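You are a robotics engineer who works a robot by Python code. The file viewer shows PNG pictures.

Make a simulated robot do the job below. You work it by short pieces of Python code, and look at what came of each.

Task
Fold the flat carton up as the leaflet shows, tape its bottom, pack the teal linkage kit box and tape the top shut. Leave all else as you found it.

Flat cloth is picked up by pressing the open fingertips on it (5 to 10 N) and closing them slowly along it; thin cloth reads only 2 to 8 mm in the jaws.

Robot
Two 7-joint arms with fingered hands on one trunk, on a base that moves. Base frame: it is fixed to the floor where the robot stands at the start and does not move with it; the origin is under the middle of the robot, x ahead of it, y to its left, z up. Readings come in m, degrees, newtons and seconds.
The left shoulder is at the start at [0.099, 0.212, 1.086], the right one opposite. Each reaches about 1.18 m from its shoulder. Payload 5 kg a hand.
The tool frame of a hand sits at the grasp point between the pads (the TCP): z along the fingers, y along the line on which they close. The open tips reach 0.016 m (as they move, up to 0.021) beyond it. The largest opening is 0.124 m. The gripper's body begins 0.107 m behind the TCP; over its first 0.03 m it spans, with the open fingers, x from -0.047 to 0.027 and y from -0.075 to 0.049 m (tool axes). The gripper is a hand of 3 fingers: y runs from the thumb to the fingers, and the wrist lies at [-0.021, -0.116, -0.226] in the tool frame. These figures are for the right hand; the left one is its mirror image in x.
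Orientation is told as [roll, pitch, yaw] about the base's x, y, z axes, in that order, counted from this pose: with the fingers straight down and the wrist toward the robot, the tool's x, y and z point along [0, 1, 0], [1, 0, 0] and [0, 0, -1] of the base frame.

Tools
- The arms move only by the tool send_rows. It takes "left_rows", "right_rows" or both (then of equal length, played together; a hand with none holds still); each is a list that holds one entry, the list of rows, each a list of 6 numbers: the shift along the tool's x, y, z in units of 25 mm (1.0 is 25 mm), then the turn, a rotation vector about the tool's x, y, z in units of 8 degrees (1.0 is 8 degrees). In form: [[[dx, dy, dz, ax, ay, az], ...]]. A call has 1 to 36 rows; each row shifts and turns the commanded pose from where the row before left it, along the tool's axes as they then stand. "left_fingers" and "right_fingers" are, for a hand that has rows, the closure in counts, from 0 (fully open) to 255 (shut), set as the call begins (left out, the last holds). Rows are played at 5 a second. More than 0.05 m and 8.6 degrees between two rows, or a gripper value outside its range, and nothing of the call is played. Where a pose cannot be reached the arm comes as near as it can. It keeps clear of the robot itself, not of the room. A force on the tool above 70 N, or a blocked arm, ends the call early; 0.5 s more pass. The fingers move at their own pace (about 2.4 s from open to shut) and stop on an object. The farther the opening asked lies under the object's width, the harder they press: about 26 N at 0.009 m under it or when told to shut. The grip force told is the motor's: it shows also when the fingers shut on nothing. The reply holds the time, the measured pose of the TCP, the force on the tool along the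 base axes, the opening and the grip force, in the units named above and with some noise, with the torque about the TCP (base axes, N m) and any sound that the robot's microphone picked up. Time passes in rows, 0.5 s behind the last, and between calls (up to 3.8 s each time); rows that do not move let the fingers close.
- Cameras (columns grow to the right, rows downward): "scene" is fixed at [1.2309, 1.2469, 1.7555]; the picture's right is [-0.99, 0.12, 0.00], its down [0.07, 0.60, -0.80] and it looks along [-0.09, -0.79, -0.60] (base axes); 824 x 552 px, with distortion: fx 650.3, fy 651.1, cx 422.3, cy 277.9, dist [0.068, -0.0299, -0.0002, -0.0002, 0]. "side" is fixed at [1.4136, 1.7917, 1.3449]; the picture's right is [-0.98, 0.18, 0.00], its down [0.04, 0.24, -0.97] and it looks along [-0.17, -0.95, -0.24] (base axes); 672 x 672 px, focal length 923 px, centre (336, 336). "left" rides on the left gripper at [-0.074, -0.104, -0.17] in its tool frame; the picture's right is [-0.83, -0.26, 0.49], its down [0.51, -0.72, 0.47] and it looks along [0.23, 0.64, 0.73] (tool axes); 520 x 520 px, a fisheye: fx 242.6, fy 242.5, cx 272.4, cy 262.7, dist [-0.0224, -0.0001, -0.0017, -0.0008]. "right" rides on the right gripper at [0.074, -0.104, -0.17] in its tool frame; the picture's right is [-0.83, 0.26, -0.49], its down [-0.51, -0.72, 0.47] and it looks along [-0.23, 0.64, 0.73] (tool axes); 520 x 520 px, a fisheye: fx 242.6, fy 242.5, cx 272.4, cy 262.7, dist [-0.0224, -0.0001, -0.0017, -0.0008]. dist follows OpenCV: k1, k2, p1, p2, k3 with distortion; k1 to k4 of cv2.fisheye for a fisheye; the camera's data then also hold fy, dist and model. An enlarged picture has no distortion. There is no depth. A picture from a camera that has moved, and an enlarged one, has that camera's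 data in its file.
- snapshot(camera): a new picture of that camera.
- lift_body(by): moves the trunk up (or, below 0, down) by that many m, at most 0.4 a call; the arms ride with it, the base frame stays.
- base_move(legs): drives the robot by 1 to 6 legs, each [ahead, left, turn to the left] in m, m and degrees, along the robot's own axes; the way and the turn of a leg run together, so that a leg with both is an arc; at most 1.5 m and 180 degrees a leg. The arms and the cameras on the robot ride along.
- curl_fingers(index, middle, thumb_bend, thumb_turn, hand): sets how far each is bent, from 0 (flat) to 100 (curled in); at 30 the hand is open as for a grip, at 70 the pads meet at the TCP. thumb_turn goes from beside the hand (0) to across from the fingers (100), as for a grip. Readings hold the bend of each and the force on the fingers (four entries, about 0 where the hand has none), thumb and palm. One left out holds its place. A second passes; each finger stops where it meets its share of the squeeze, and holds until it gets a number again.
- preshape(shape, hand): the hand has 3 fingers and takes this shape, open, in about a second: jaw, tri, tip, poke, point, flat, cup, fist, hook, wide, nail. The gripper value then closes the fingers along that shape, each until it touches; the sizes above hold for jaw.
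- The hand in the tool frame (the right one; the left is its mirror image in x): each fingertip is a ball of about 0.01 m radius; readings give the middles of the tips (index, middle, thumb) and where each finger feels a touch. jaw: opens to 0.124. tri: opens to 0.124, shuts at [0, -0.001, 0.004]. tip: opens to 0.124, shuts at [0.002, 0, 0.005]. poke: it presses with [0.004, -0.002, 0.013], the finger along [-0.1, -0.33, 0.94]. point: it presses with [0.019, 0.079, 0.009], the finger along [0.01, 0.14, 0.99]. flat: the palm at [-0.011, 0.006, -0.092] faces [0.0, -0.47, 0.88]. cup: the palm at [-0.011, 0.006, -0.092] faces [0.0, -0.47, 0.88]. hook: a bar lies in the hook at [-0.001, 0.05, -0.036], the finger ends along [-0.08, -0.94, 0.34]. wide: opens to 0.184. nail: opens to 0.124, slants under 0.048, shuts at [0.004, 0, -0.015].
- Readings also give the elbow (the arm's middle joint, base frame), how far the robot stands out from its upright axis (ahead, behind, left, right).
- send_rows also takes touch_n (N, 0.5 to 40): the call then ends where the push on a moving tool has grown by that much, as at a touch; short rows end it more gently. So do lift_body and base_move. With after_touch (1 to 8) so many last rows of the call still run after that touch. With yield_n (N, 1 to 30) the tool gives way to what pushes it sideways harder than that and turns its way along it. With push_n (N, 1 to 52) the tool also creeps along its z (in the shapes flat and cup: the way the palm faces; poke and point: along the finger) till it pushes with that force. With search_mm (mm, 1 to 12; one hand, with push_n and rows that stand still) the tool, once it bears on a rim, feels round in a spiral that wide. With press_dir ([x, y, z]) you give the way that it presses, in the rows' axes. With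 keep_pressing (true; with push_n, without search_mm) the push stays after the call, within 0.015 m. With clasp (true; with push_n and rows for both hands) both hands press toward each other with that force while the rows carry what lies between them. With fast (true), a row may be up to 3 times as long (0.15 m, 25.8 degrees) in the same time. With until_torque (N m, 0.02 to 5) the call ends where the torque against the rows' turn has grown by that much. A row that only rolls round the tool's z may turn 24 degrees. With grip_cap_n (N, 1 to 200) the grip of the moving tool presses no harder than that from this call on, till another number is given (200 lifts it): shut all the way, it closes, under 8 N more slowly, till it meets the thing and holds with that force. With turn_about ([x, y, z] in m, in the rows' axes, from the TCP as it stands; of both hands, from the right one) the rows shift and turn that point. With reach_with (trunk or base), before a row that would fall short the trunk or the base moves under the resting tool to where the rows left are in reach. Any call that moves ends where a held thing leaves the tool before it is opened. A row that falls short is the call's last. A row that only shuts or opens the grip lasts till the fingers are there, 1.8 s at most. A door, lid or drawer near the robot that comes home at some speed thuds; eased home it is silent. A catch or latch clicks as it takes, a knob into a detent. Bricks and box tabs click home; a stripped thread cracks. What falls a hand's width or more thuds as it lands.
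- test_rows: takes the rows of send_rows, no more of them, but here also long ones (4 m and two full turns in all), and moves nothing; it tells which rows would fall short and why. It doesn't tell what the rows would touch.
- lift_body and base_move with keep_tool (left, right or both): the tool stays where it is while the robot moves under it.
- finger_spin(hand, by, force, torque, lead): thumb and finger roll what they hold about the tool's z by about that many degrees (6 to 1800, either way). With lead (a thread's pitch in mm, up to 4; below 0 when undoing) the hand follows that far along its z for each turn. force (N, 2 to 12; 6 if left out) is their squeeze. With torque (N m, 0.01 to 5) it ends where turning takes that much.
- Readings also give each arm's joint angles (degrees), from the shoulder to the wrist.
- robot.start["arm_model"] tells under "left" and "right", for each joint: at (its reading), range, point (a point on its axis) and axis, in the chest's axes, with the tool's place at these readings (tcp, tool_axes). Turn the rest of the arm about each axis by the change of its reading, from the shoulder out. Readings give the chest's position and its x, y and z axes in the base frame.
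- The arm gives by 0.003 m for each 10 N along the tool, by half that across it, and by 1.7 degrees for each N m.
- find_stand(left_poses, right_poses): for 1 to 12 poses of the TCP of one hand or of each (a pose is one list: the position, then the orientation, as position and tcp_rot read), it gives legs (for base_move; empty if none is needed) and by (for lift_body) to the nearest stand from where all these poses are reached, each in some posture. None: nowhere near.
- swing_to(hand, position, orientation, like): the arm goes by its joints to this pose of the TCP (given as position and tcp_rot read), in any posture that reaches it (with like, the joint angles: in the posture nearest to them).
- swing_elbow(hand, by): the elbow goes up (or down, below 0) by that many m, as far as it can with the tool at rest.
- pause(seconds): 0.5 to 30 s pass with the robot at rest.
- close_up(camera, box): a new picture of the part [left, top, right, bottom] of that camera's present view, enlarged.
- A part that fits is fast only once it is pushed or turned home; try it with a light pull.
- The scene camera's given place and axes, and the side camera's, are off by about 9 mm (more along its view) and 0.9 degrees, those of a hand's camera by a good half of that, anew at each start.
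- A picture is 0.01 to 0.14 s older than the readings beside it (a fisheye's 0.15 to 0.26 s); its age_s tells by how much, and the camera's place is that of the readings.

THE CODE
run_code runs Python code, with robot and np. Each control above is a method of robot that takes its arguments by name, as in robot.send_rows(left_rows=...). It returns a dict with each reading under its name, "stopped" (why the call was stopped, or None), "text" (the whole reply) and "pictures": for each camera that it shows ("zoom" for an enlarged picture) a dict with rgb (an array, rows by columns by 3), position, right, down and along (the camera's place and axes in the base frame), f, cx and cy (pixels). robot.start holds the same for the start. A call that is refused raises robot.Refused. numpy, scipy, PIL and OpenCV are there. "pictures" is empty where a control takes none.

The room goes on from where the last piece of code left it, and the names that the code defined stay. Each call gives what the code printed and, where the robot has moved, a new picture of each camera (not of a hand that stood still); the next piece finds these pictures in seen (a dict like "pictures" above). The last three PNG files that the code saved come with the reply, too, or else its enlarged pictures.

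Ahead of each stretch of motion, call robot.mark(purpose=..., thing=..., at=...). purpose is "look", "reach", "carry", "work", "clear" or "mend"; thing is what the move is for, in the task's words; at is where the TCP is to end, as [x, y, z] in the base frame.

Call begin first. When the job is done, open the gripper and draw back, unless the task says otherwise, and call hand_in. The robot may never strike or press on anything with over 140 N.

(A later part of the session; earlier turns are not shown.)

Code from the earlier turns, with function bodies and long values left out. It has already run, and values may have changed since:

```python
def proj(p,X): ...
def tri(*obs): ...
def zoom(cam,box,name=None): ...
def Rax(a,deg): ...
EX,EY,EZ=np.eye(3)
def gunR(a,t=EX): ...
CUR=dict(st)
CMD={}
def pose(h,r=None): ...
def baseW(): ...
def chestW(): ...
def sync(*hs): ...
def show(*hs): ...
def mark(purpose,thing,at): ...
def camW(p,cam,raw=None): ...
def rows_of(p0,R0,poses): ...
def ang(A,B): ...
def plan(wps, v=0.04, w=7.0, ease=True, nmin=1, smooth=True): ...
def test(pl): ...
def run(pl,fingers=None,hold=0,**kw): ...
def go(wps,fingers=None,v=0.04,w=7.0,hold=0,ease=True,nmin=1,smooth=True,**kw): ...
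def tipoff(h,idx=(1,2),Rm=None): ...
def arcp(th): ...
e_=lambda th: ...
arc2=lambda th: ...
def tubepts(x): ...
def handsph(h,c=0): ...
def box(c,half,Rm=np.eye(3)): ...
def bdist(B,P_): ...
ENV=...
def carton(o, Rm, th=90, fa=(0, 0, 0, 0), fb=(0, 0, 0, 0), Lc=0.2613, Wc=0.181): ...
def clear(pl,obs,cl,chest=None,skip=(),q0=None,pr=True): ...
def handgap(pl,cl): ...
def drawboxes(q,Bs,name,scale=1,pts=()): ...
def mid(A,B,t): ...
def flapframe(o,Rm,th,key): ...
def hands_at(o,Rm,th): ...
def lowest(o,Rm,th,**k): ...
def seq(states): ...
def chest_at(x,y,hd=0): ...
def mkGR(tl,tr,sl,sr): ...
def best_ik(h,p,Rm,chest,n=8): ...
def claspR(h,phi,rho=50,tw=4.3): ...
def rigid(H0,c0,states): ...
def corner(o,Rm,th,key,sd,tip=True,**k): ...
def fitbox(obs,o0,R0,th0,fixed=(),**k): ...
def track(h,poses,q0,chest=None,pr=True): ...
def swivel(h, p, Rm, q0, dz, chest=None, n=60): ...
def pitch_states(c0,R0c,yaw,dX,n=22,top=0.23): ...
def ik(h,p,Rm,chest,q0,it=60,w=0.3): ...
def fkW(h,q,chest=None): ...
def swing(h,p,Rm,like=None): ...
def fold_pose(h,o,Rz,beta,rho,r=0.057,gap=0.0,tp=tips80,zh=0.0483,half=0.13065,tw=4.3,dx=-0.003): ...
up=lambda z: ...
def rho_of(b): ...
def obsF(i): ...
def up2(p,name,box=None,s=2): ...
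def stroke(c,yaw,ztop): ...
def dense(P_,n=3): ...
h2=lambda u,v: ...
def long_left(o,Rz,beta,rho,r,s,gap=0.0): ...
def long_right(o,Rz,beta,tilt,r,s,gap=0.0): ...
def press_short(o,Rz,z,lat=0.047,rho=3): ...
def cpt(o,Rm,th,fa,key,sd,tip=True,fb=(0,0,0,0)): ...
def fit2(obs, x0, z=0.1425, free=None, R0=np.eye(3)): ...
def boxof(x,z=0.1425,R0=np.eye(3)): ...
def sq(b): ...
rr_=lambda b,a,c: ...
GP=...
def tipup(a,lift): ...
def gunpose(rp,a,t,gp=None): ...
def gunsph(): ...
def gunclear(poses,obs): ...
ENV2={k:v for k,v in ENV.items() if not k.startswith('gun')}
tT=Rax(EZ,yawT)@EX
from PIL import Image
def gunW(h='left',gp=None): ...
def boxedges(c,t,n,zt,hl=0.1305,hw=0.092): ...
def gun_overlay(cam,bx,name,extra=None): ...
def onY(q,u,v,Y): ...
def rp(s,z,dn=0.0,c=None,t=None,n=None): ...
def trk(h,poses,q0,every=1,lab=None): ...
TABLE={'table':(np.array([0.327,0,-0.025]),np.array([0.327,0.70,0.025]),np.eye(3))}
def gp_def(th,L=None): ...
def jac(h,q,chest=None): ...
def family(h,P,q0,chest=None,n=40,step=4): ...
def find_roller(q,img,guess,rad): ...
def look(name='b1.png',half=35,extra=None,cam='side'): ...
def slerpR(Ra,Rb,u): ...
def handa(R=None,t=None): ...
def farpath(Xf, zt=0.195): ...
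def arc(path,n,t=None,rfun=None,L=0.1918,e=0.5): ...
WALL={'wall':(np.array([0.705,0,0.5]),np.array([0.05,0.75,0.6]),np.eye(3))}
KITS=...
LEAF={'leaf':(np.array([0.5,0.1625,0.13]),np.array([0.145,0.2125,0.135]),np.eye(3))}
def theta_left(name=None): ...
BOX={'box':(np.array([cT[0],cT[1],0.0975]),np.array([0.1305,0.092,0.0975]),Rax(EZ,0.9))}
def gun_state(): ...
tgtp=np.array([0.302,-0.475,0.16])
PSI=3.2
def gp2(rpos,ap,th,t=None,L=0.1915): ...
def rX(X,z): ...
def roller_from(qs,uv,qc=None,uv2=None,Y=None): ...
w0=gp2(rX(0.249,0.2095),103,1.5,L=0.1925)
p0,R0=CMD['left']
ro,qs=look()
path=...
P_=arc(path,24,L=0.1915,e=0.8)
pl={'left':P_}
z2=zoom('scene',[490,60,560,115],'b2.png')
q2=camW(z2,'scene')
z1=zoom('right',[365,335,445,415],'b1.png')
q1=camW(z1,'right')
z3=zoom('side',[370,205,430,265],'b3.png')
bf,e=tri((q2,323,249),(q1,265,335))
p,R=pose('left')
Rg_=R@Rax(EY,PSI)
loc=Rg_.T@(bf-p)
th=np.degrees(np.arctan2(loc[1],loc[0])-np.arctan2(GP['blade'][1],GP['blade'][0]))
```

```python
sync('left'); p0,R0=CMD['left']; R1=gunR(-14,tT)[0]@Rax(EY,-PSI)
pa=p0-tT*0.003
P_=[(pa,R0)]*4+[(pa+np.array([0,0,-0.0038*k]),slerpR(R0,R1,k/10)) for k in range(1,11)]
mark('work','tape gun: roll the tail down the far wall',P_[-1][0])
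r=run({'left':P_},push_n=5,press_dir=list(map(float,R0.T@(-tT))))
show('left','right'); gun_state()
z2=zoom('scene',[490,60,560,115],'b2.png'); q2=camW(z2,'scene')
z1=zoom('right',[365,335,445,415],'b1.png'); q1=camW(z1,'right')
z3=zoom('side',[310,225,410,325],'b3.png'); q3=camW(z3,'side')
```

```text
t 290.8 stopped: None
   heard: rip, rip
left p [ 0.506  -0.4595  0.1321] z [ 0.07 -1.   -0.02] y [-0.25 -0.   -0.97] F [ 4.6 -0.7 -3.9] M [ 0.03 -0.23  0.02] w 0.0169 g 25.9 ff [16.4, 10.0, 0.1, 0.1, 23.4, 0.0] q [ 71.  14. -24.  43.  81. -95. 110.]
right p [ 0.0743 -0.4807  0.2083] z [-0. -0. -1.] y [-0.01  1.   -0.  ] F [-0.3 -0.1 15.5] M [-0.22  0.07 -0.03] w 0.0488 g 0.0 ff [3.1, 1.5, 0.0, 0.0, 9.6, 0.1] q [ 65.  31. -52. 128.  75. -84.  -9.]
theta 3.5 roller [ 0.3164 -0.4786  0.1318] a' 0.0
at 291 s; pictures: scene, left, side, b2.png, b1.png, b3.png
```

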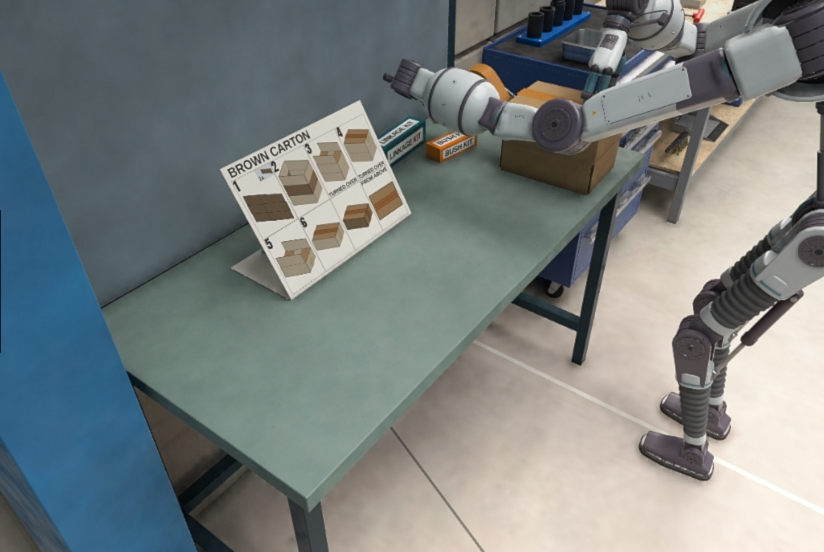

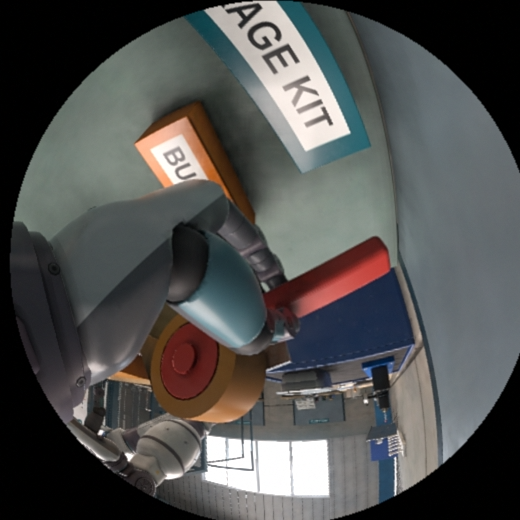

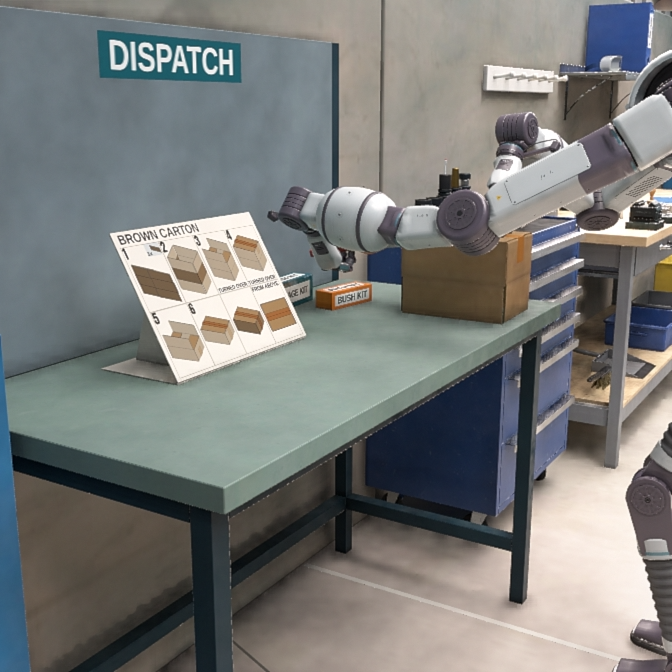

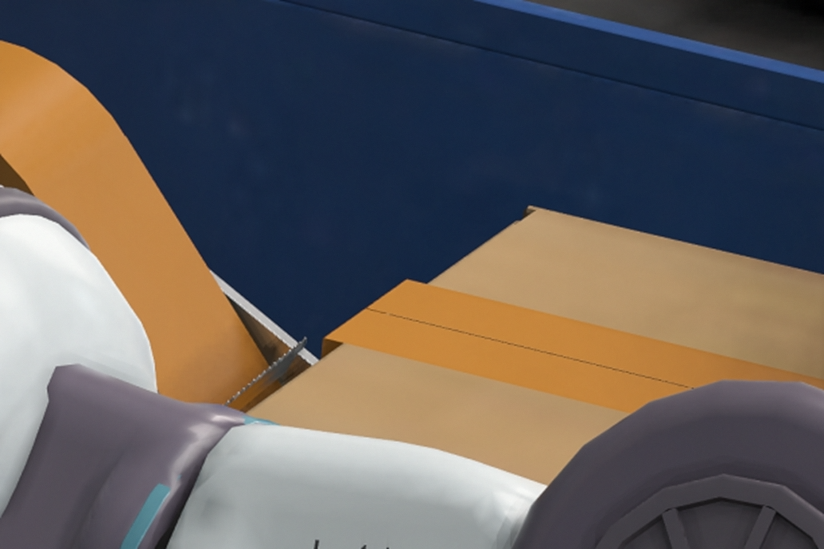

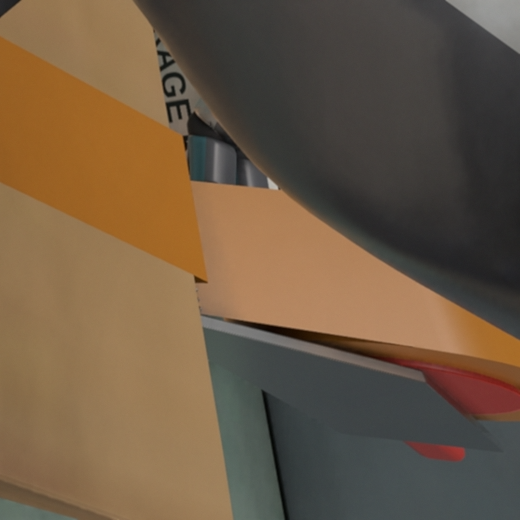

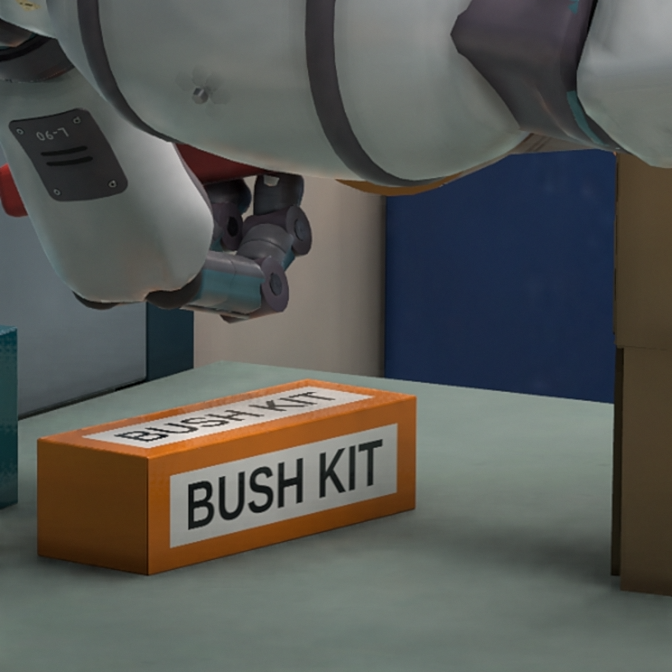

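```python
sync('left')
path=[(0.3155,0.134,0,3.5),(0.3175,0.134,25,5),(0.3175,0.133,52,4),(0.317,0.131,68,2.5)]
print(gp2(rX(*path[0][:2]),*path[0][2:])[0],CMD['left'][0])
P_=arc(path,15,L=0.1915,e=0.7)
pl={'left':P_}
clear(pl,{**BOX,**WALL,**KITS,**LEAF,**TABLE},{'left':220})
mark('work','tape gun: tip the blade onto the tape to cut it',P_[-1][0])
r=run(pl,hold=1)
show('left','right'); gun_state()
z2=zoom('scene',[470,40,560,115],'b2.png'); q2=camW(z2,'scene')
z3=zoom('side',[360,195,440,275],'b3.png'); q3=camW(z3,'side')
```

```text
[ 0.5068 -0.4604  0.134 ] [ 0.506  -0.4595  0.1321]
left [((0.026, 0, 4), 'bush'), ((0.045, 0, 40), 'wall'), ((0.052, 0, 3), 'teal'), ((0.071, 0, 4), 'table'), ((0.083, 0, 44), 'box')] margin (21, 0.0, 0) maxerr 0.0 [ 47.  27. -15. 101.  76. -61.  87.]
t 294.1 stopped: None
left p [ 0.3859 -0.4625  0.3125] z [ 0.05 -1.    0.05] y [ 0.82  0.02 -0.57] F [ 2.6  2.  -1.1] M [ 0.06 -0.31 -0.01] w 0.0174 g 26.3 ff [15.3, 11.9, 0.0, 0.0, 24.5, 0.1] q [ 46.  24. -12. 102.  73. -64.  87.]
right p [ 0.0737 -0.4806  0.2084] z [-0. -0. -1.] y [-0.01  1.   -0.  ] F [-0.9 -0.2 14. ] M [-0.09  0.11  0.07] w 0.0488 g 0.0 ff [6.8, 0.0, 0.0, 0.0, 7.6, 0.0] q [ 64.  31. -52. 128.  74. -84.  -9.]
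theta 6.5 roller [ 0.3298 -0.4792  0.1311] a' 72.7
at 294 s; pictures: scene, left, side, b2.png, b3.png
```

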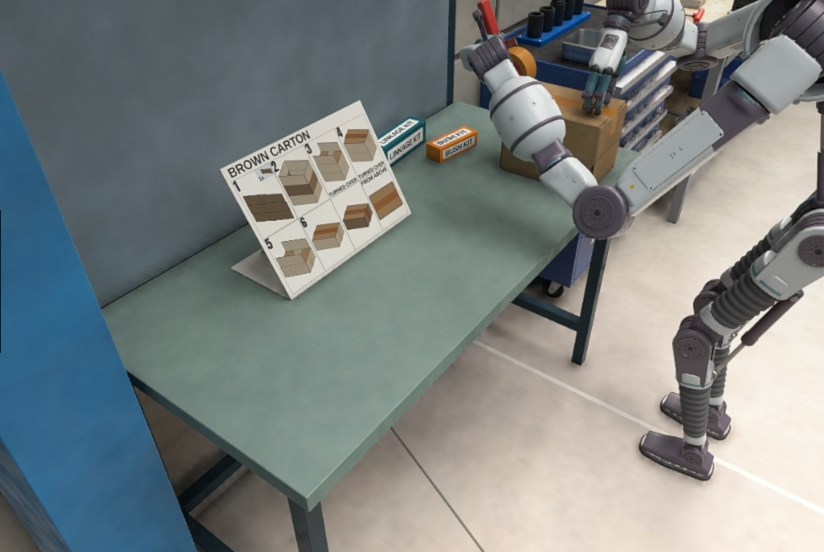

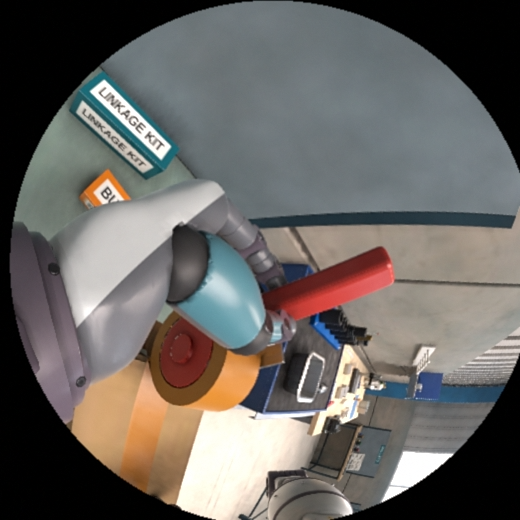

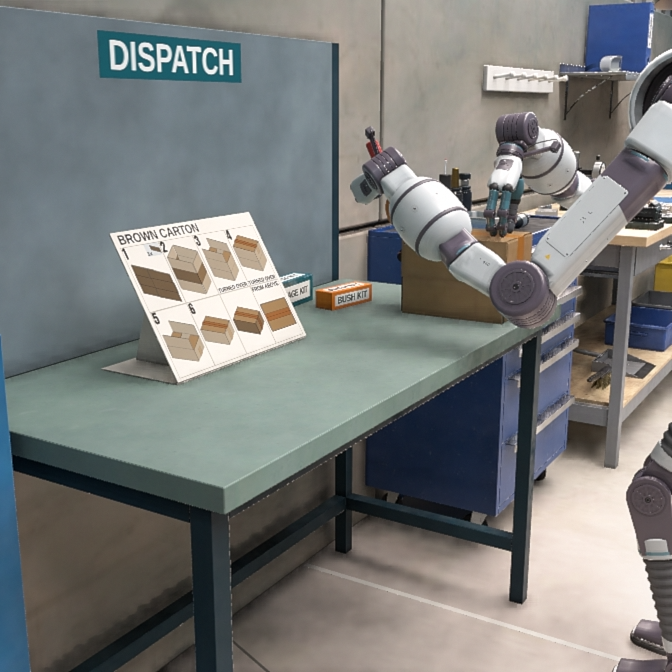

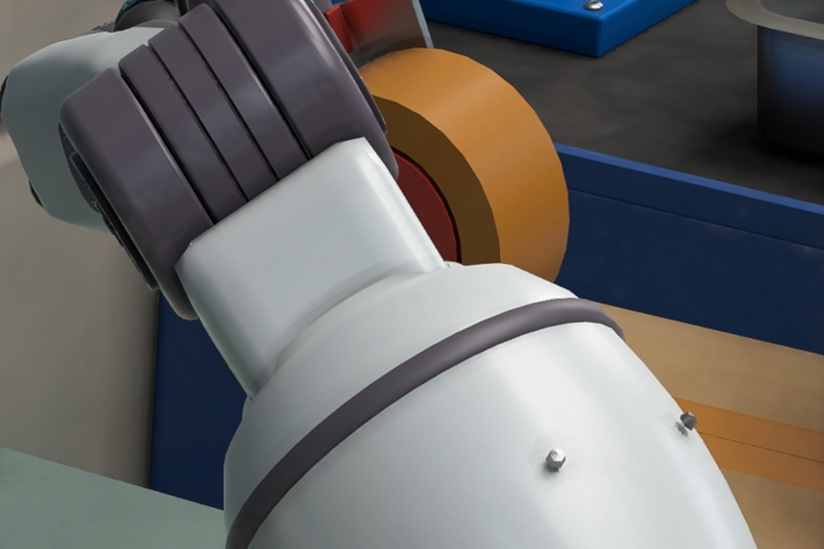

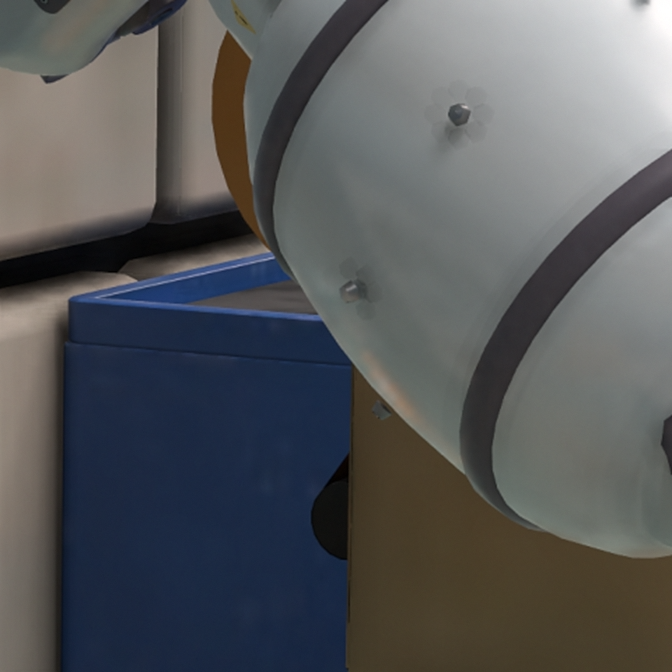

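```python
sync('left')
path=[(0.330,0.131,72.7,6),(0.340,0.115,63,4),(0.350,0.088,61,3.5),(0.354,0.062,63,3.5)]
for X,z,ap,th in path:
    p,R=gp2(rX(X,z),ap,th); c=p+R@Rax(EY,PSI)@gp_def(th)['roll']; print(p,'roll',c,'gap %.3f'%(np.hypot(c[0]-0.3015,max(0,c[2]-0.195))-0.054))
P_=arc(path,12,L=0.1915,e=0.5)
pl={'left':P_}
clear(pl,{**BOX,**WALL,**KITS,**LEAF,**TABLE},{'left':220})
mark('work','tape gun: pull the tape across the blade',P_[5][0])
r=run({'left':P_[:6]})
show('left','right'); gun_state()
z3=zoom('side',[360,225,440,305],'b3.png'); q3=camW(z3,'side')
```

```text
[ 0.3867 -0.4623  0.3138] roll [ 0.3246 -0.4678  0.2492] gap 0.005
[ 0.4267 -0.4617  0.2856] roll [ 0.3546 -0.4674  0.2324] gap 0.011
[ 0.4426 -0.4614  0.2555] roll [ 0.3687 -0.4671  0.2049] gap 0.014
[ 0.4407 -0.4615  0.2326] roll [ 0.3686 -0.4671  0.1794] gap 0.013
left [((0.075, 11, 45), 'table'), ((0.09, 11, 43), 'box'), ((0.123, 11, 16), 'bush'), ((0.127, 7, 43), 'leaf'), ((0.133, 11, 16), 'teal')] margin (43, 0.0, 0) maxerr 0.0 [ 48.  22. -16.  88.  76. -63.  81.]
t 295.7 stopped: None
left p [ 0.4311 -0.4623  0.2759] z [ 0.04 -1.    0.04] y [ 0.73  0.   -0.68] F [ 1.1 -0.1 -3.9] M [ 0.04 -0.27  0.02] w 0.0173 g 25.8 ff [15.1, 11.9, 0.0, 0.0, 24.6, 0.1] q [ 50.  22. -14.  91.  75. -67.  86.]
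right p [ 0.0756 -0.48    0.2081] z [-0.  0. -1.] y [-0.01  1.    0.  ] F [ 1.2 -1.1 14.9] M [-0.01  0.11 -0.05] w 0.0479 g 0.0 ff [7.2, 0.0, 0.0, 0.0, 7.2, 0.0] q [ 64.  31. -52. 128.  75. -83. -10.]
theta 6.5 roller [ 0.3496 -0.4782  0.1043] a' 64.5
at 296 s; pictures: scene, left, side, b3.png
```

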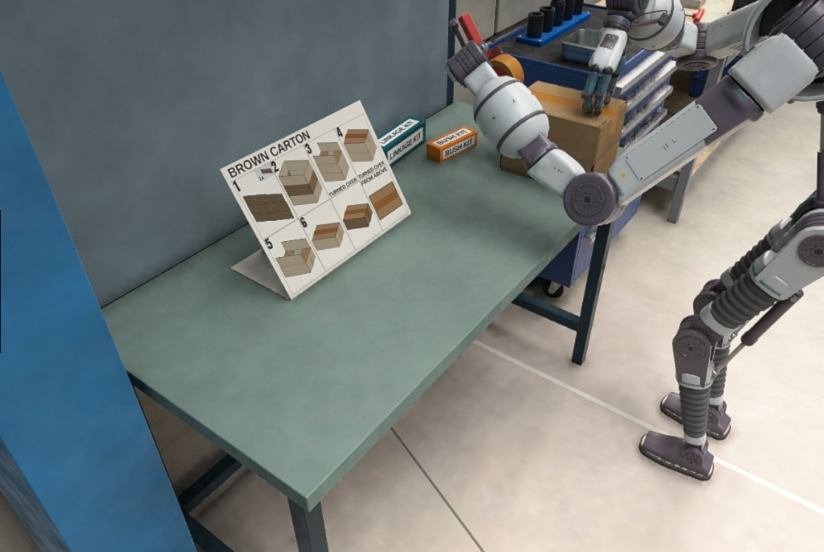

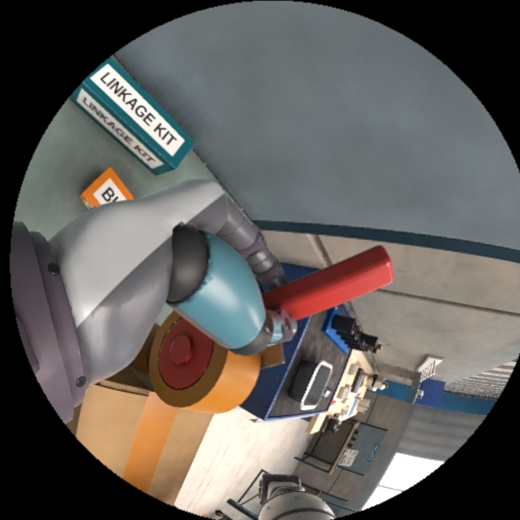

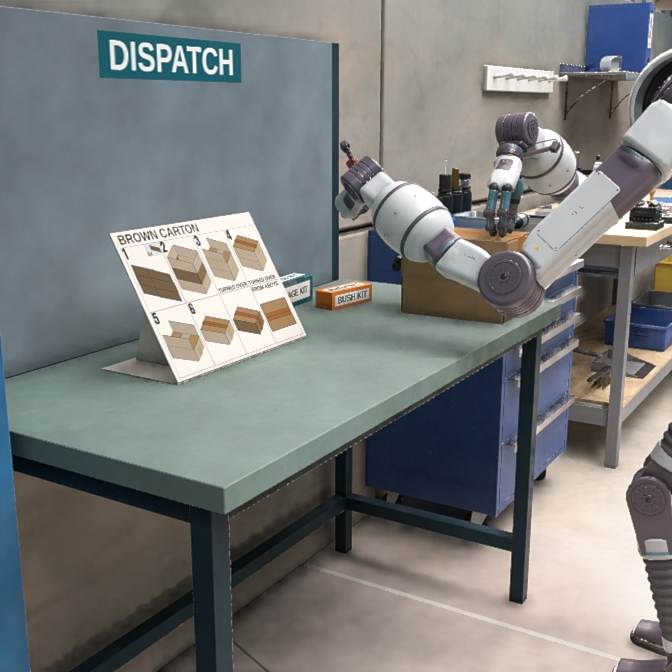

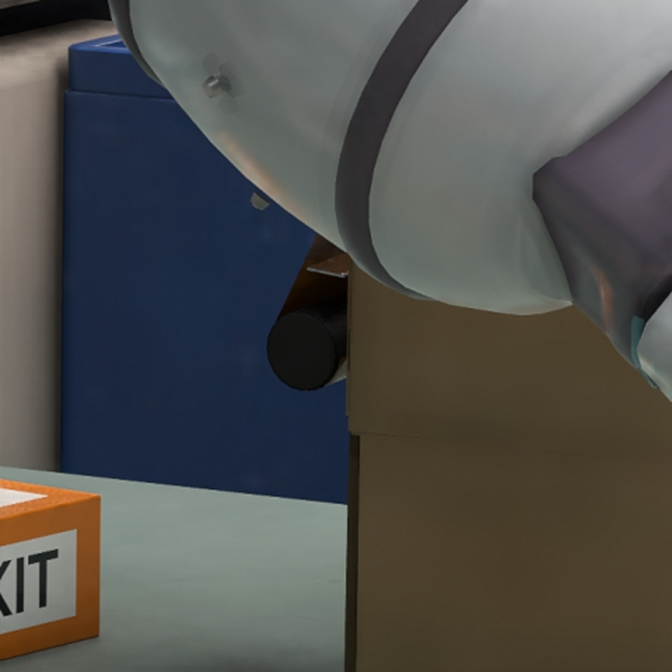

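```python
roller_from(q3,(303,350))
r=run({'left':P_[6:]})
show('left','right'); gun_state()
z3=zoom('side',[360,235,440,315],'b3.png'); q3=camW(z3,'side')
```

```text
roller [ 0.3439 -0.4421  0.1015] local [ 0.1867  0.0555 -0.021 ] len 0.1948 deflection 5.4 a' 63.4
t 297.4 stopped: None
   heard: snap
left p [ 0.44   -0.4622  0.2313] z [ 0.05 -1.    0.04] y [ 0.74  0.01 -0.67] F [ 0.1  0.1 -4.1] M [ 0.04 -0.23  0.  ] w 0.017 g 25.9 ff [14.1, 12.3, 0.0, 0.0, 23.9, 0.0] q [ 48.  21. -15.  87.  76. -64.  81.]
right p [ 0.075  -0.48    0.2078] z [-0. -0. -1.] y [-0.01  1.   -0.  ] F [-0.7 -0.2 13.5] M [-0.08  0.14  0.05] w 0.0488 g 0.0 ff [5.1, 0.1, 0.1, 0.0, 8.2, 0.0] q [ 64.  31. -52. 128.  75. -84.  -9.]
theta 6.0 roller [ 0.3595 -0.4776  0.0592] a' 64.8
at 297 s; pictures: scene, left, side, b3.png
```

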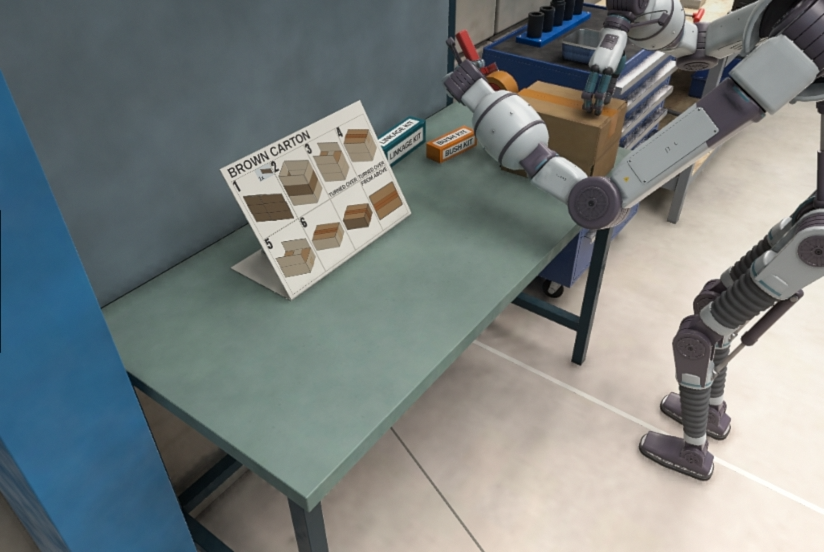

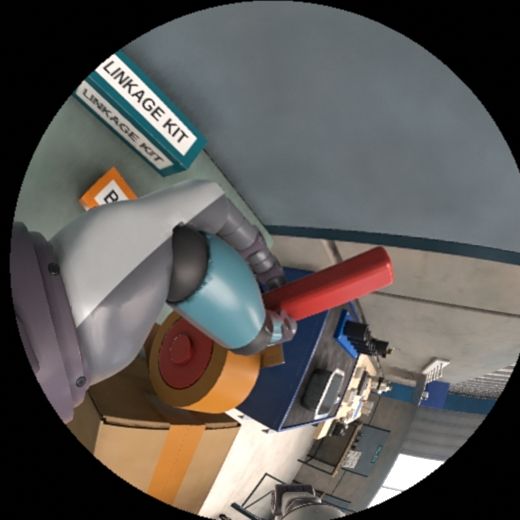

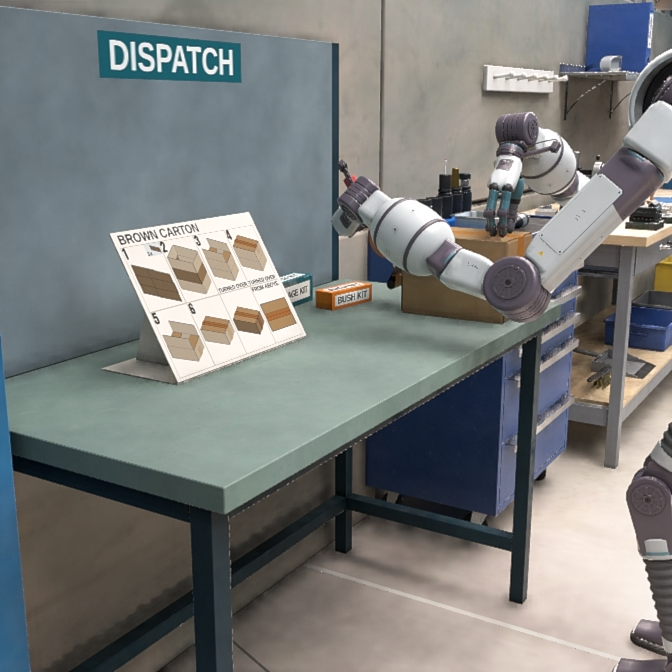

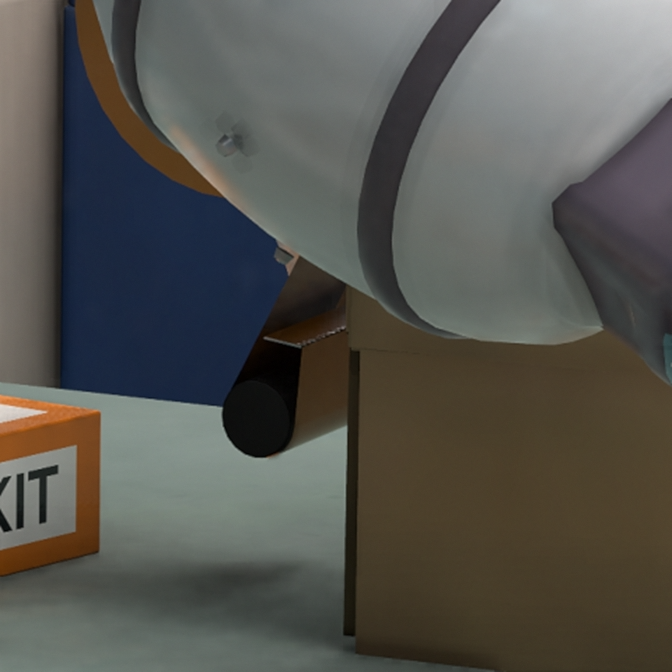

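```python
sync('left')
Ry=Rax(EY,-PSI)
w0=(np.array([0.465,-0.455,0.27]),gunR(52,tT)[0]@Ry); w1=(np.array([0.50,-0.43,0.34]),gunR(62,tT)[0]@Ry); w2=(np.array([0.49,-0.37,0.385]),gunR(68,tT)[0]@Ry)
pl=plan({'left':[w0,w1,w2]},v=0.028,w=6)
clear(pl,{**WALL,**KITS,**LEAF,**BOX},{'left':220}); gunclear(pl['left'],{**WALL,**KITS,**BOX})
mark('clear','tape gun: lift it off the carton',w2[0])
r=run(pl)
show('left','right')
lp=robot.snapshot(camera='left')['pictures']['left']; ql=camW(lp,'left'); uv=np.array(proj(ql,tgtp)).ravel(); print(uv)
z3=zoom('left',[int(uv[0]-35),int(uv[1]-35),int(uv[0]+35),int(uv[1]+35)],'b3.png'); q3=camW(z3,'left')
img=z3['rgb'].astype(float); Image.fromarray(np.clip((img/255)**0.65*255,0,255).astype(np.uint8)).save('b3.png')
for zz in (0.195,0.175,0.155,0.135,0.115): print(zz,np.round(proj(q3,np.array([0.3025,-0.445,zz]))),np.round(proj(q3,np.array([0.3025,-0.493,zz]))))
for a_,l_ in ((0,0),(18,0),(45,0.01),(80,0.03)): print(a_,tipup(a_,l_))
```

```text
left [((0.069, 9, 43), 'leaf'), ((0.09, 0, 43), 'box'), ((0.09, 6, 4), 'wall'), ((0.129, 0, 16), 'bush'), ((0.135, 0, 16), 'teal')] margin (43, 0.0, 3) maxerr 0.0 [ 58.  24.  -9.  82.  84. -63.  63.]
gun [((0.02, 0, 23), 'box'), ((0.066, 2, 1), 'bush'), ((0.091, 5, 32), 'wall'), ((0.139, 5, 0), 'teal')]
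t 299.8 stopped: None
left p [ 0.4908 -0.3674  0.3847] z [ 0.03 -1.    0.05] y [ 0.93  0.01 -0.38] F [ 0.   0.4 -4.3] M [-0.01 -0.11  0.  ] w 0.0173 g 26.0 ff [14.2, 10.9, 0.1, 0.0, 24.0, 0.0] q [ 58.  23.  -8.  81.  83. -64.  63.]
right p [ 0.0751 -0.4799  0.2078] z [-0. -0. -1.] y [-0.01  1.   -0.  ] F [-0.9 -0.3 13.7] M [-0.11  0.12 -0.01] w 0.0488 g 0.1 ff [5.8, 0.1, 0.1, 0.1, 8.3, 0.0] q [ 64.  31. -52. 128.  74. -84.  -9.]
[168.6535 444.0173]
0.195 [308. 223.] [397. 191.]
0.175 [278. 209.] [369. 181.]
0.155 [251. 197.] [342. 170.]
0.135 [225. 185.] [317. 161.]
0.115 [201. 174.] [293. 151.]
0 (array([ 0.1739, -0.2037,  0.0328]), array([[-0.0812,  0.9967,  0.0036],
       [ 0.9967,  0.0812, -0.0015],
       [-0.0017,  0.0035, -1.    ]]))
18 (array([ 0.172 , -0.1836,  0.094 ]), array([[-0.0761,  0.9967,  0.0285],
       [ 0.9475,  0.0812, -0.3094],
       [-0.3107,  0.0035, -0.9505]]))
45 (array([ 0.1667, -0.1212,  0.1769]), array([[-0.0549,  0.9967,  0.06  ],
       [ 0.7037,  0.0812, -0.7058],
       [-0.7083,  0.0035, -0.7059]]))
80 (array([ 0.157 , -0.004 ,  0.2358]), array([[-0.0105,  0.9967,  0.0806],
       [ 0.1716,  0.0812, -0.9818],
       [-0.9851,  0.0035, -0.1719]]))
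at 300 s; pictures: scene, left, side, b3.png
```

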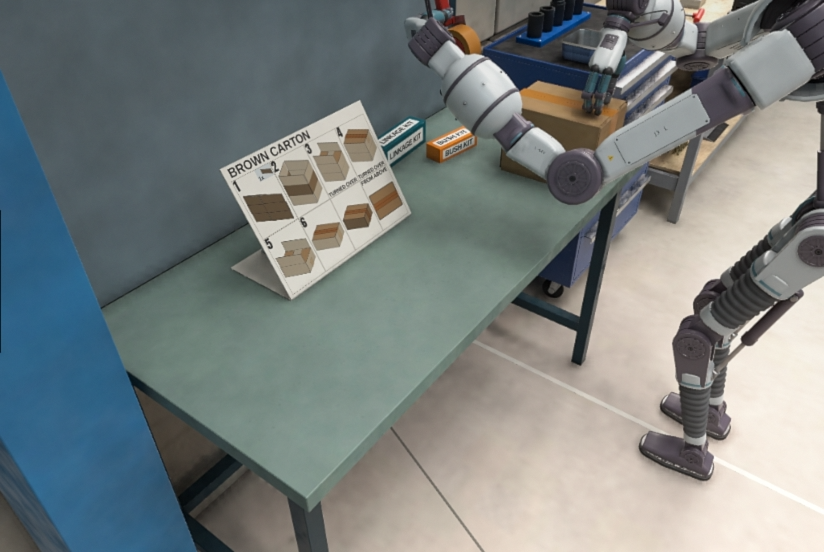

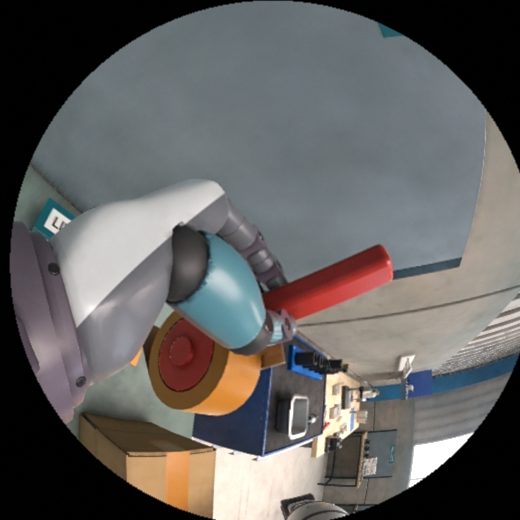

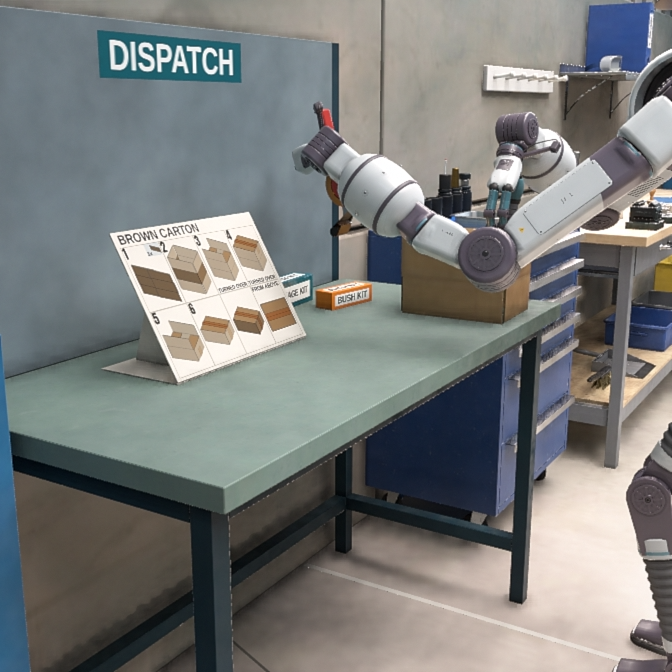

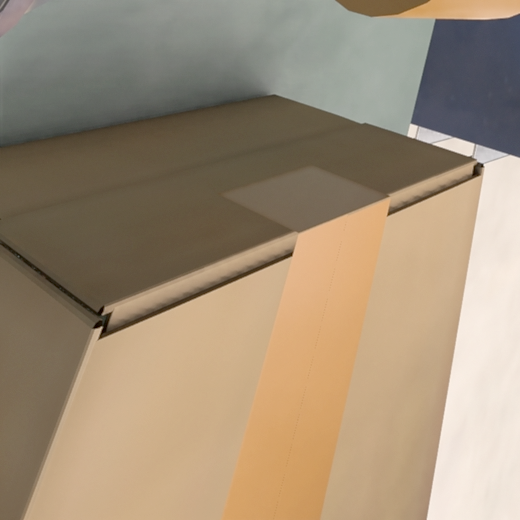

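```python
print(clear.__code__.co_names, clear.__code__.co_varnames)
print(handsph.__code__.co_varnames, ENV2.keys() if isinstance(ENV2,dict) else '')
def flipR(h,a,t=EX):
    R=gunR(a,t)[0]          # left: z=-n
    if h=='right':
        n=np.cross(EZ,t); M=np.eye(3)-2*np.outer(n,n)
        R=M@R@np.diag([-1,1,1])
    return R
print(flipR('right',90))
CAB={'cab':(np.array([0.55,-1.2,-0.3]),np.array([0.40,0.31,0.43]),np.eye(3))}
def flip_poses(a0,a1,c0,c1,zc0,zc1,n=24,lift=0.215,half=0.092+0.014):
    out={'left':[],'right':[]}
    for k in range(n+1):
        u=k/n; a=a0+(a1-a0)*u; ph=np.radians(180*u)
        # lowest corner below the clasp point
        cs=np.array([[sx*0.134,zz] for sx in (-1,1) for zz in (-zc0,0.195-zc0)])
        low=-(np.min(-cs[:,0]*np.sin(ph)+cs[:,1]*np.cos(ph)))
        z=low+0.02*np.sin(ph)**0.5 if 0<k<n else low
        c=np.array(c0)+(np.array(c1)-np.array(c0))*(0.5-0.5*np.cos(np.pi*u))
        for h,s in (('left',1),('right',-1)):
            out[h].append((np.array([c[0],c[1]+s*half,z]),flipR(h,a)))
    return out
def best_start(h,poses,chest=None,seeds=None,obs=None,cl=120):
    chest=chest or chestW(); res=[]
    q=np.array(seeds if seeds is not None else ([10,20,0,100,120,-50,-30] if h=='left' else [10,20,0,100,120,-50,30]),float)
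    q,err=ik(h,*poses[0],chest,q,it=100,w=0.3)[:2]
    if err>0.002: print('no start',err,q); return
    F=family(h,poses[0],q,chest)
    for f in F[::4]:
        Q=track(h,poses,f,chest=chest,pr=False); rg=np.array(robot.start['arm_model'][h]['range'])
        errs=[np.linalg.norm(fkW(h,qq,chest)[0]-P[0]) for qq,P in zip(Q,poses)]
        print(h,np.round(f),'elb',np.round(fkW(h,f,chest)[2][3],2),'->',np.round(Q[-1]),'min|q6| %.0f'%np.abs(Q[:,5]).min(),'marg %.0f'%np.minimum(Q-rg[:,0],rg[:,1]-Q).min(),'step %.0f'%np.abs(np.diff(Q,axis=0)).max(),'err %.3f'%max(errs))
FP=flip_poses(120,-60,(0.166,-0.474),(0.15,-0.60),0.14,0.055)
print([np.round(P[0][2],3) for P in FP['left']])
best_start('left',FP['left']); best_start('right',FP['right'])
```

```text
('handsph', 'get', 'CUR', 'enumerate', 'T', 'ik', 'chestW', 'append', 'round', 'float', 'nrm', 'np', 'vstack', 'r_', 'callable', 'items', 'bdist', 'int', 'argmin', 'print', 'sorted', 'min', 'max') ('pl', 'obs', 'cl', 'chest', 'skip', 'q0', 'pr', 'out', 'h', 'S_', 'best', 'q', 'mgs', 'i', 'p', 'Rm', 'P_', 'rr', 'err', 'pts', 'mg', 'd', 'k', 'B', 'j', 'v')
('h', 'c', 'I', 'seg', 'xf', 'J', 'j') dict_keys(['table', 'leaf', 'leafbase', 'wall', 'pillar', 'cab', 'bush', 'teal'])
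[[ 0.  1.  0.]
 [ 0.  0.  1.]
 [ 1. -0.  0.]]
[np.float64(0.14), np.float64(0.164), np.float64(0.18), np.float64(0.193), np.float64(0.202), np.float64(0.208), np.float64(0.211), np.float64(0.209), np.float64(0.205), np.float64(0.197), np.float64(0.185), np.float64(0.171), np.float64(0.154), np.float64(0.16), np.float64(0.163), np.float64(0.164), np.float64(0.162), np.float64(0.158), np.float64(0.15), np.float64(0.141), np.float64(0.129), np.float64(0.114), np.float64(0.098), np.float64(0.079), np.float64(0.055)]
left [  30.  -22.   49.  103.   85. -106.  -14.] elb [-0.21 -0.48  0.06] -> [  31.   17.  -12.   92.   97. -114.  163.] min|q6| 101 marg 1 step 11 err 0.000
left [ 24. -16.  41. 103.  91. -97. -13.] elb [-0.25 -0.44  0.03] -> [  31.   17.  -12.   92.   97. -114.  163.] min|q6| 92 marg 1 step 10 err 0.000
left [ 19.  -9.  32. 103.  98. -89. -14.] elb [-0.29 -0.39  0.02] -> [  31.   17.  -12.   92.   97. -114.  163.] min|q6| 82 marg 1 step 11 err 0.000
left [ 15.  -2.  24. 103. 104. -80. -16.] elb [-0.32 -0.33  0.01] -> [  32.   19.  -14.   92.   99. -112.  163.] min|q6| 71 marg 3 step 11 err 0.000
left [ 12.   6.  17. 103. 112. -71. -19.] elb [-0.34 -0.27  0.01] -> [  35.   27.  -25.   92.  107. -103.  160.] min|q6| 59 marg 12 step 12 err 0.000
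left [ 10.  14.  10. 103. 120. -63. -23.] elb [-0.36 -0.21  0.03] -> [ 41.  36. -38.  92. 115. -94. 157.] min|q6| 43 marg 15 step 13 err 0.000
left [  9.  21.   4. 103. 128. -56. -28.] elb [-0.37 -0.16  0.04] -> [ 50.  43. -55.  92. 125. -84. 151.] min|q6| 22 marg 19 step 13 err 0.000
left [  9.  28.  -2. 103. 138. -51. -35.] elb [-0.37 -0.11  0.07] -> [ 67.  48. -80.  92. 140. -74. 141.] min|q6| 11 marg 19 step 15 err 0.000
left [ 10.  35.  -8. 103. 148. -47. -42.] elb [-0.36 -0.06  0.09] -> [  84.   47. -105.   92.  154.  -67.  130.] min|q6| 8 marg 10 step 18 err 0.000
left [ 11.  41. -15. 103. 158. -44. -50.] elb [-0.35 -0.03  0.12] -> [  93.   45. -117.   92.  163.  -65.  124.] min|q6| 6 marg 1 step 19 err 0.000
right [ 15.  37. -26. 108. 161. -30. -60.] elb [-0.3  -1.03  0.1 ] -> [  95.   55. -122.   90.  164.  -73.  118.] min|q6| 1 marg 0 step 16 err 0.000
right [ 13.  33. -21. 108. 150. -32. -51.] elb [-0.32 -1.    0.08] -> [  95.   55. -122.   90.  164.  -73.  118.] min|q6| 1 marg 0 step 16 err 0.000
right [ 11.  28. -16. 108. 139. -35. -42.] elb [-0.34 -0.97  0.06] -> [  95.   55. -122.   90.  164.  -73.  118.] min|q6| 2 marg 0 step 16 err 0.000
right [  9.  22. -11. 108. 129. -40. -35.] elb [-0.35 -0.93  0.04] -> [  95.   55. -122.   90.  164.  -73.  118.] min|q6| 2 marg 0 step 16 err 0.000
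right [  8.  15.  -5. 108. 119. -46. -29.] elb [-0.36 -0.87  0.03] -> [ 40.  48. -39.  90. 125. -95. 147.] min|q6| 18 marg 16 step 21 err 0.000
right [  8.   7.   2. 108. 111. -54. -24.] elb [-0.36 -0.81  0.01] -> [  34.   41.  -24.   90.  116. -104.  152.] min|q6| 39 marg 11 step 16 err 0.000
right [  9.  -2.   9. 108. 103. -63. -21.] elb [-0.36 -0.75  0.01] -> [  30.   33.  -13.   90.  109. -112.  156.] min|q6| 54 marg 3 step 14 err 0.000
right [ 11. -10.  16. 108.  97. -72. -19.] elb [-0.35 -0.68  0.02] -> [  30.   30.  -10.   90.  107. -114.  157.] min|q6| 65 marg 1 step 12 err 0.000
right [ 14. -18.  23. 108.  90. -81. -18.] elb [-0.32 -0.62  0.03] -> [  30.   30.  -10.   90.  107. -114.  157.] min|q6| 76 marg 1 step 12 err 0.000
at 300 s; pictures: none, as the robot has not moved
```

```python
for k,v in ENV2.items(): print(k, v if callable(v) else (v[0],v[1]))
print(ENV.keys())
def gun_obs(dy=0.0):
    return {'roll':(np.array([0.143,-0.1195+dy,0.03]),np.array([0.054,0.054,0.032]),np.eye(3)),'handle':(np.array([0.178,-0.24+dy,0.023]),np.array([0.015,0.066,0.023]),np.eye(3)),'nose':(np.array([0.18,-0.04+dy,0.03]),np.array([0.03,0.045,0.03]),np.eye(3))}
def armclear(h,poses,q0,obs,chest=None):
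    chest=chest or chestW(); Q=track(h,poses,q0,chest=chest,pr=False); best={}
    for i,q in enumerate(Q):
        pts=fkW(h,q,chest)[2]; el,wr=pts[3],pts[5]
        S=[(el,0.075),(wr,0.055)]+[(el+(wr-el)*f,r_) for f,r_ in ((0.25,0.05),(0.5,0.06),(0.65,0.075),(0.8,0.06))]
        for k,B in obs.items():
            for c,r_ in S:
                d=(B(c[None])[0] if callable(B) else bdist(c[None],B)[0])-r_
                if k not in best or d<best[k][0]: best[k]=(round(float(d),3),i)
    return sorted(best.items(),key=lambda x:x[1])[:4],Q
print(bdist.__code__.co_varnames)
for a0 in (115,125,135):
    FP=flip_poses(a0,a0-180,(0.166,-0.474),(0.15,-0.60),0.145,0.05)
    for h,seed in (('left',[10,14,10,103,120,-63,-23]),('right',[8,7,2,108,111,-54,-24])):
        q=ik(h,*FP[h][0],chestW(),np.array(seed,float),it=60,w=0)[0]
        print('a0',a0); clear({h:FP[h]},{**ENV2,**gun_obs(0)},{h:110},q0={h:q})
        try: print('   arm',armclear(h,FP[h],q,{**ENV2,**gun_obs(0)})[0])
        except Exception as e: print(e)
```

```text
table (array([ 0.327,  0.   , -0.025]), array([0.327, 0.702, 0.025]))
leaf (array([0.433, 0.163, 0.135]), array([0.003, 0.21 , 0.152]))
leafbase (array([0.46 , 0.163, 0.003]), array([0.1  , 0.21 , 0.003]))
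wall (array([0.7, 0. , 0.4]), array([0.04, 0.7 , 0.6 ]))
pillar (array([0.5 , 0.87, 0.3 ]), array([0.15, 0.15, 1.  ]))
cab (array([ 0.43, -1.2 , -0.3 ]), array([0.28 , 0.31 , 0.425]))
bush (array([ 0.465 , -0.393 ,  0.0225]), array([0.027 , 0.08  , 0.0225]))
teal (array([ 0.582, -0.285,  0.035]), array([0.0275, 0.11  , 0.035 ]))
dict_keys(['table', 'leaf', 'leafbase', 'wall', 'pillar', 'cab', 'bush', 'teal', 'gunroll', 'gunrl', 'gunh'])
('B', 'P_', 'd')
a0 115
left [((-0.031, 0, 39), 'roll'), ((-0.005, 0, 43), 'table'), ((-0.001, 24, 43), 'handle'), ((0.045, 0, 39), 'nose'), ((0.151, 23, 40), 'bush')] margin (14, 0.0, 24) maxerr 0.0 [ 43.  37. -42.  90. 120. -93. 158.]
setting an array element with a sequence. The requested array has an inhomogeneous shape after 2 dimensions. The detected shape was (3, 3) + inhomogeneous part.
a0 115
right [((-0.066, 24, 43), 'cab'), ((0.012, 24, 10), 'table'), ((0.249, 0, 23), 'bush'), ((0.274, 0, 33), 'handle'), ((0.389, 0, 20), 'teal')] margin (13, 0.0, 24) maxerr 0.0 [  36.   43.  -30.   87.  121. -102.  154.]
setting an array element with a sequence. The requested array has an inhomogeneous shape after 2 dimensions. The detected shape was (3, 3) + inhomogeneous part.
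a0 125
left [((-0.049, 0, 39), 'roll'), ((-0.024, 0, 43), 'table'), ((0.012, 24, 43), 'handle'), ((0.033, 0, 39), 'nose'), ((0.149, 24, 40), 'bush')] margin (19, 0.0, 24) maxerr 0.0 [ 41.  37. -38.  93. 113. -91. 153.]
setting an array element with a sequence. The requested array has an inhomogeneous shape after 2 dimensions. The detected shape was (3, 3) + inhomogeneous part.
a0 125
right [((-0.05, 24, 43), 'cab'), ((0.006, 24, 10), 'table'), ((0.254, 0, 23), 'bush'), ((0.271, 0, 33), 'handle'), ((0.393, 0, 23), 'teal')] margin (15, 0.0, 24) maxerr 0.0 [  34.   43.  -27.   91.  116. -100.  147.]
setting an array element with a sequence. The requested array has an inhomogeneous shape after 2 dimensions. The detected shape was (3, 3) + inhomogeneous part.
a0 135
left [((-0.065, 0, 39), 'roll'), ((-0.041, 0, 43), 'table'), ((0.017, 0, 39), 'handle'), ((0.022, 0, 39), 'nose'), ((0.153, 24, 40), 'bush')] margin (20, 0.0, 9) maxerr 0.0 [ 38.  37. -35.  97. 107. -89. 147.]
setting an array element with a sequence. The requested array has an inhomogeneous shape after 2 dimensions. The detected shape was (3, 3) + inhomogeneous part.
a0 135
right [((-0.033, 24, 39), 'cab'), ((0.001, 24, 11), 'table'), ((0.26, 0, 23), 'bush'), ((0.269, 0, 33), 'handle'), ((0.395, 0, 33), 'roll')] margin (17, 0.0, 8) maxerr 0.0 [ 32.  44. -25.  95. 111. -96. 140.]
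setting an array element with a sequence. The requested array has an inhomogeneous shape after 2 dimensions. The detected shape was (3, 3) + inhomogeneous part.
at 300 s; pictures: none, as the robot has not moved
```

```python
for Ys in (-0.54,-0.56,-0.58,-0.60):
  for yw in (0,-8):
    t_=Rax(EZ,yw)@EX; c_=np.array([0.15,Ys,0])
    out=[]
    for hand_a,zt in ((-18,0.085),(-9,0.073)):
        R_=gunR(hand_a,t_)[0]; p_=c_+t_*(0.134+0.013+0.191)+np.cross(EZ,t_)*0.005; p_[2]=zt
        out.append((p_,R_))
    print(Ys,yw,end=' '); clear({'left':out},{k:ENV2[k] for k in ('bush','table','wall')},{'left':220})
sp=camW(robot.snapshot(camera='scene')['pictures']['scene'],'scene'); sd=camW(robot.snapshot(camera='side')['pictures']['side'],'side')
zc=zoom('scene',[480,0,680,134],'b1.png'); qc=camW(zc,'scene'); zs=zoom('side',[420,150,600,330],'b2.png'); qs=camW(zs,'side')
```

```text
-0.54 0 left [((-0.029, 1, 14), 'bush'), ((0.003, 1, 4), 'table'), ((0.049, 0, 40), 'wall')] margin (22, 0.0, 0) maxerr 0.0 [ 68.  10. -28.  42.  81. -88. 102.]
-0.54 -8 left [((-0.014, 1, 12), 'bush'), ((0.003, 1, 4), 'table'), ((0.029, 0, 40), 'wall')] margin (10, 0.003, 0) maxerr 0.003 [ 75.   4. -31.  27.  82. -91.  92.]
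-0.56 0 left [((-0.024, 1, 13), 'bush'), ((0.003, 1, 4), 'table'), ((0.049, 0, 40), 'wall')] margin (23, 0.0, 0) maxerr 0.0 [ 68.   9. -28.  42.  81. -87. 103.]
-0.56 -8 left [((-0.011, 1, 34), 'bush'), ((0.003, 1, 4), 'table'), ((0.029, 0, 40), 'wall')] margin (11, 0.005, 0) maxerr 0.005 [ 76.   3. -31.  26.  82. -90.  92.]
-0.58 0 left [((-0.021, 1, 34), 'bush'), ((0.003, 1, 4), 'table'), ((0.049, 0, 40), 'wall')] margin (24, 0.0, 0) maxerr 0.0 [ 68.   8. -29.  42.  80. -86. 104.]
-0.58 -8 left [((0.001, 1, 34), 'bush'), ((0.003, 1, 4), 'table'), ((0.029, 0, 40), 'wall')] margin (12, 0.006, 0) maxerr 0.006 [ 76.   1. -32.  25.  81. -89.  93.]
-0.6 0 left [((-0.021, 1, 34), 'bush'), ((0.003, 1, 4), 'table'), ((0.049, 0, 40), 'wall')] margin (25, 0.0, 0) maxerr 0.0 [ 68.   6. -29.  42.  80. -85. 104.]
-0.6 -8 left [((0.003, 1, 4), 'table'), ((0.019, 1, 34), 'bush'), ((0.029, 0, 40), 'wall')] margin (13, 0.009, 0) maxerr 0.009 [ 77.  -1. -32.  23.  81. -88.  93.]
at 300 s; pictures: b1.png, b2.png
```

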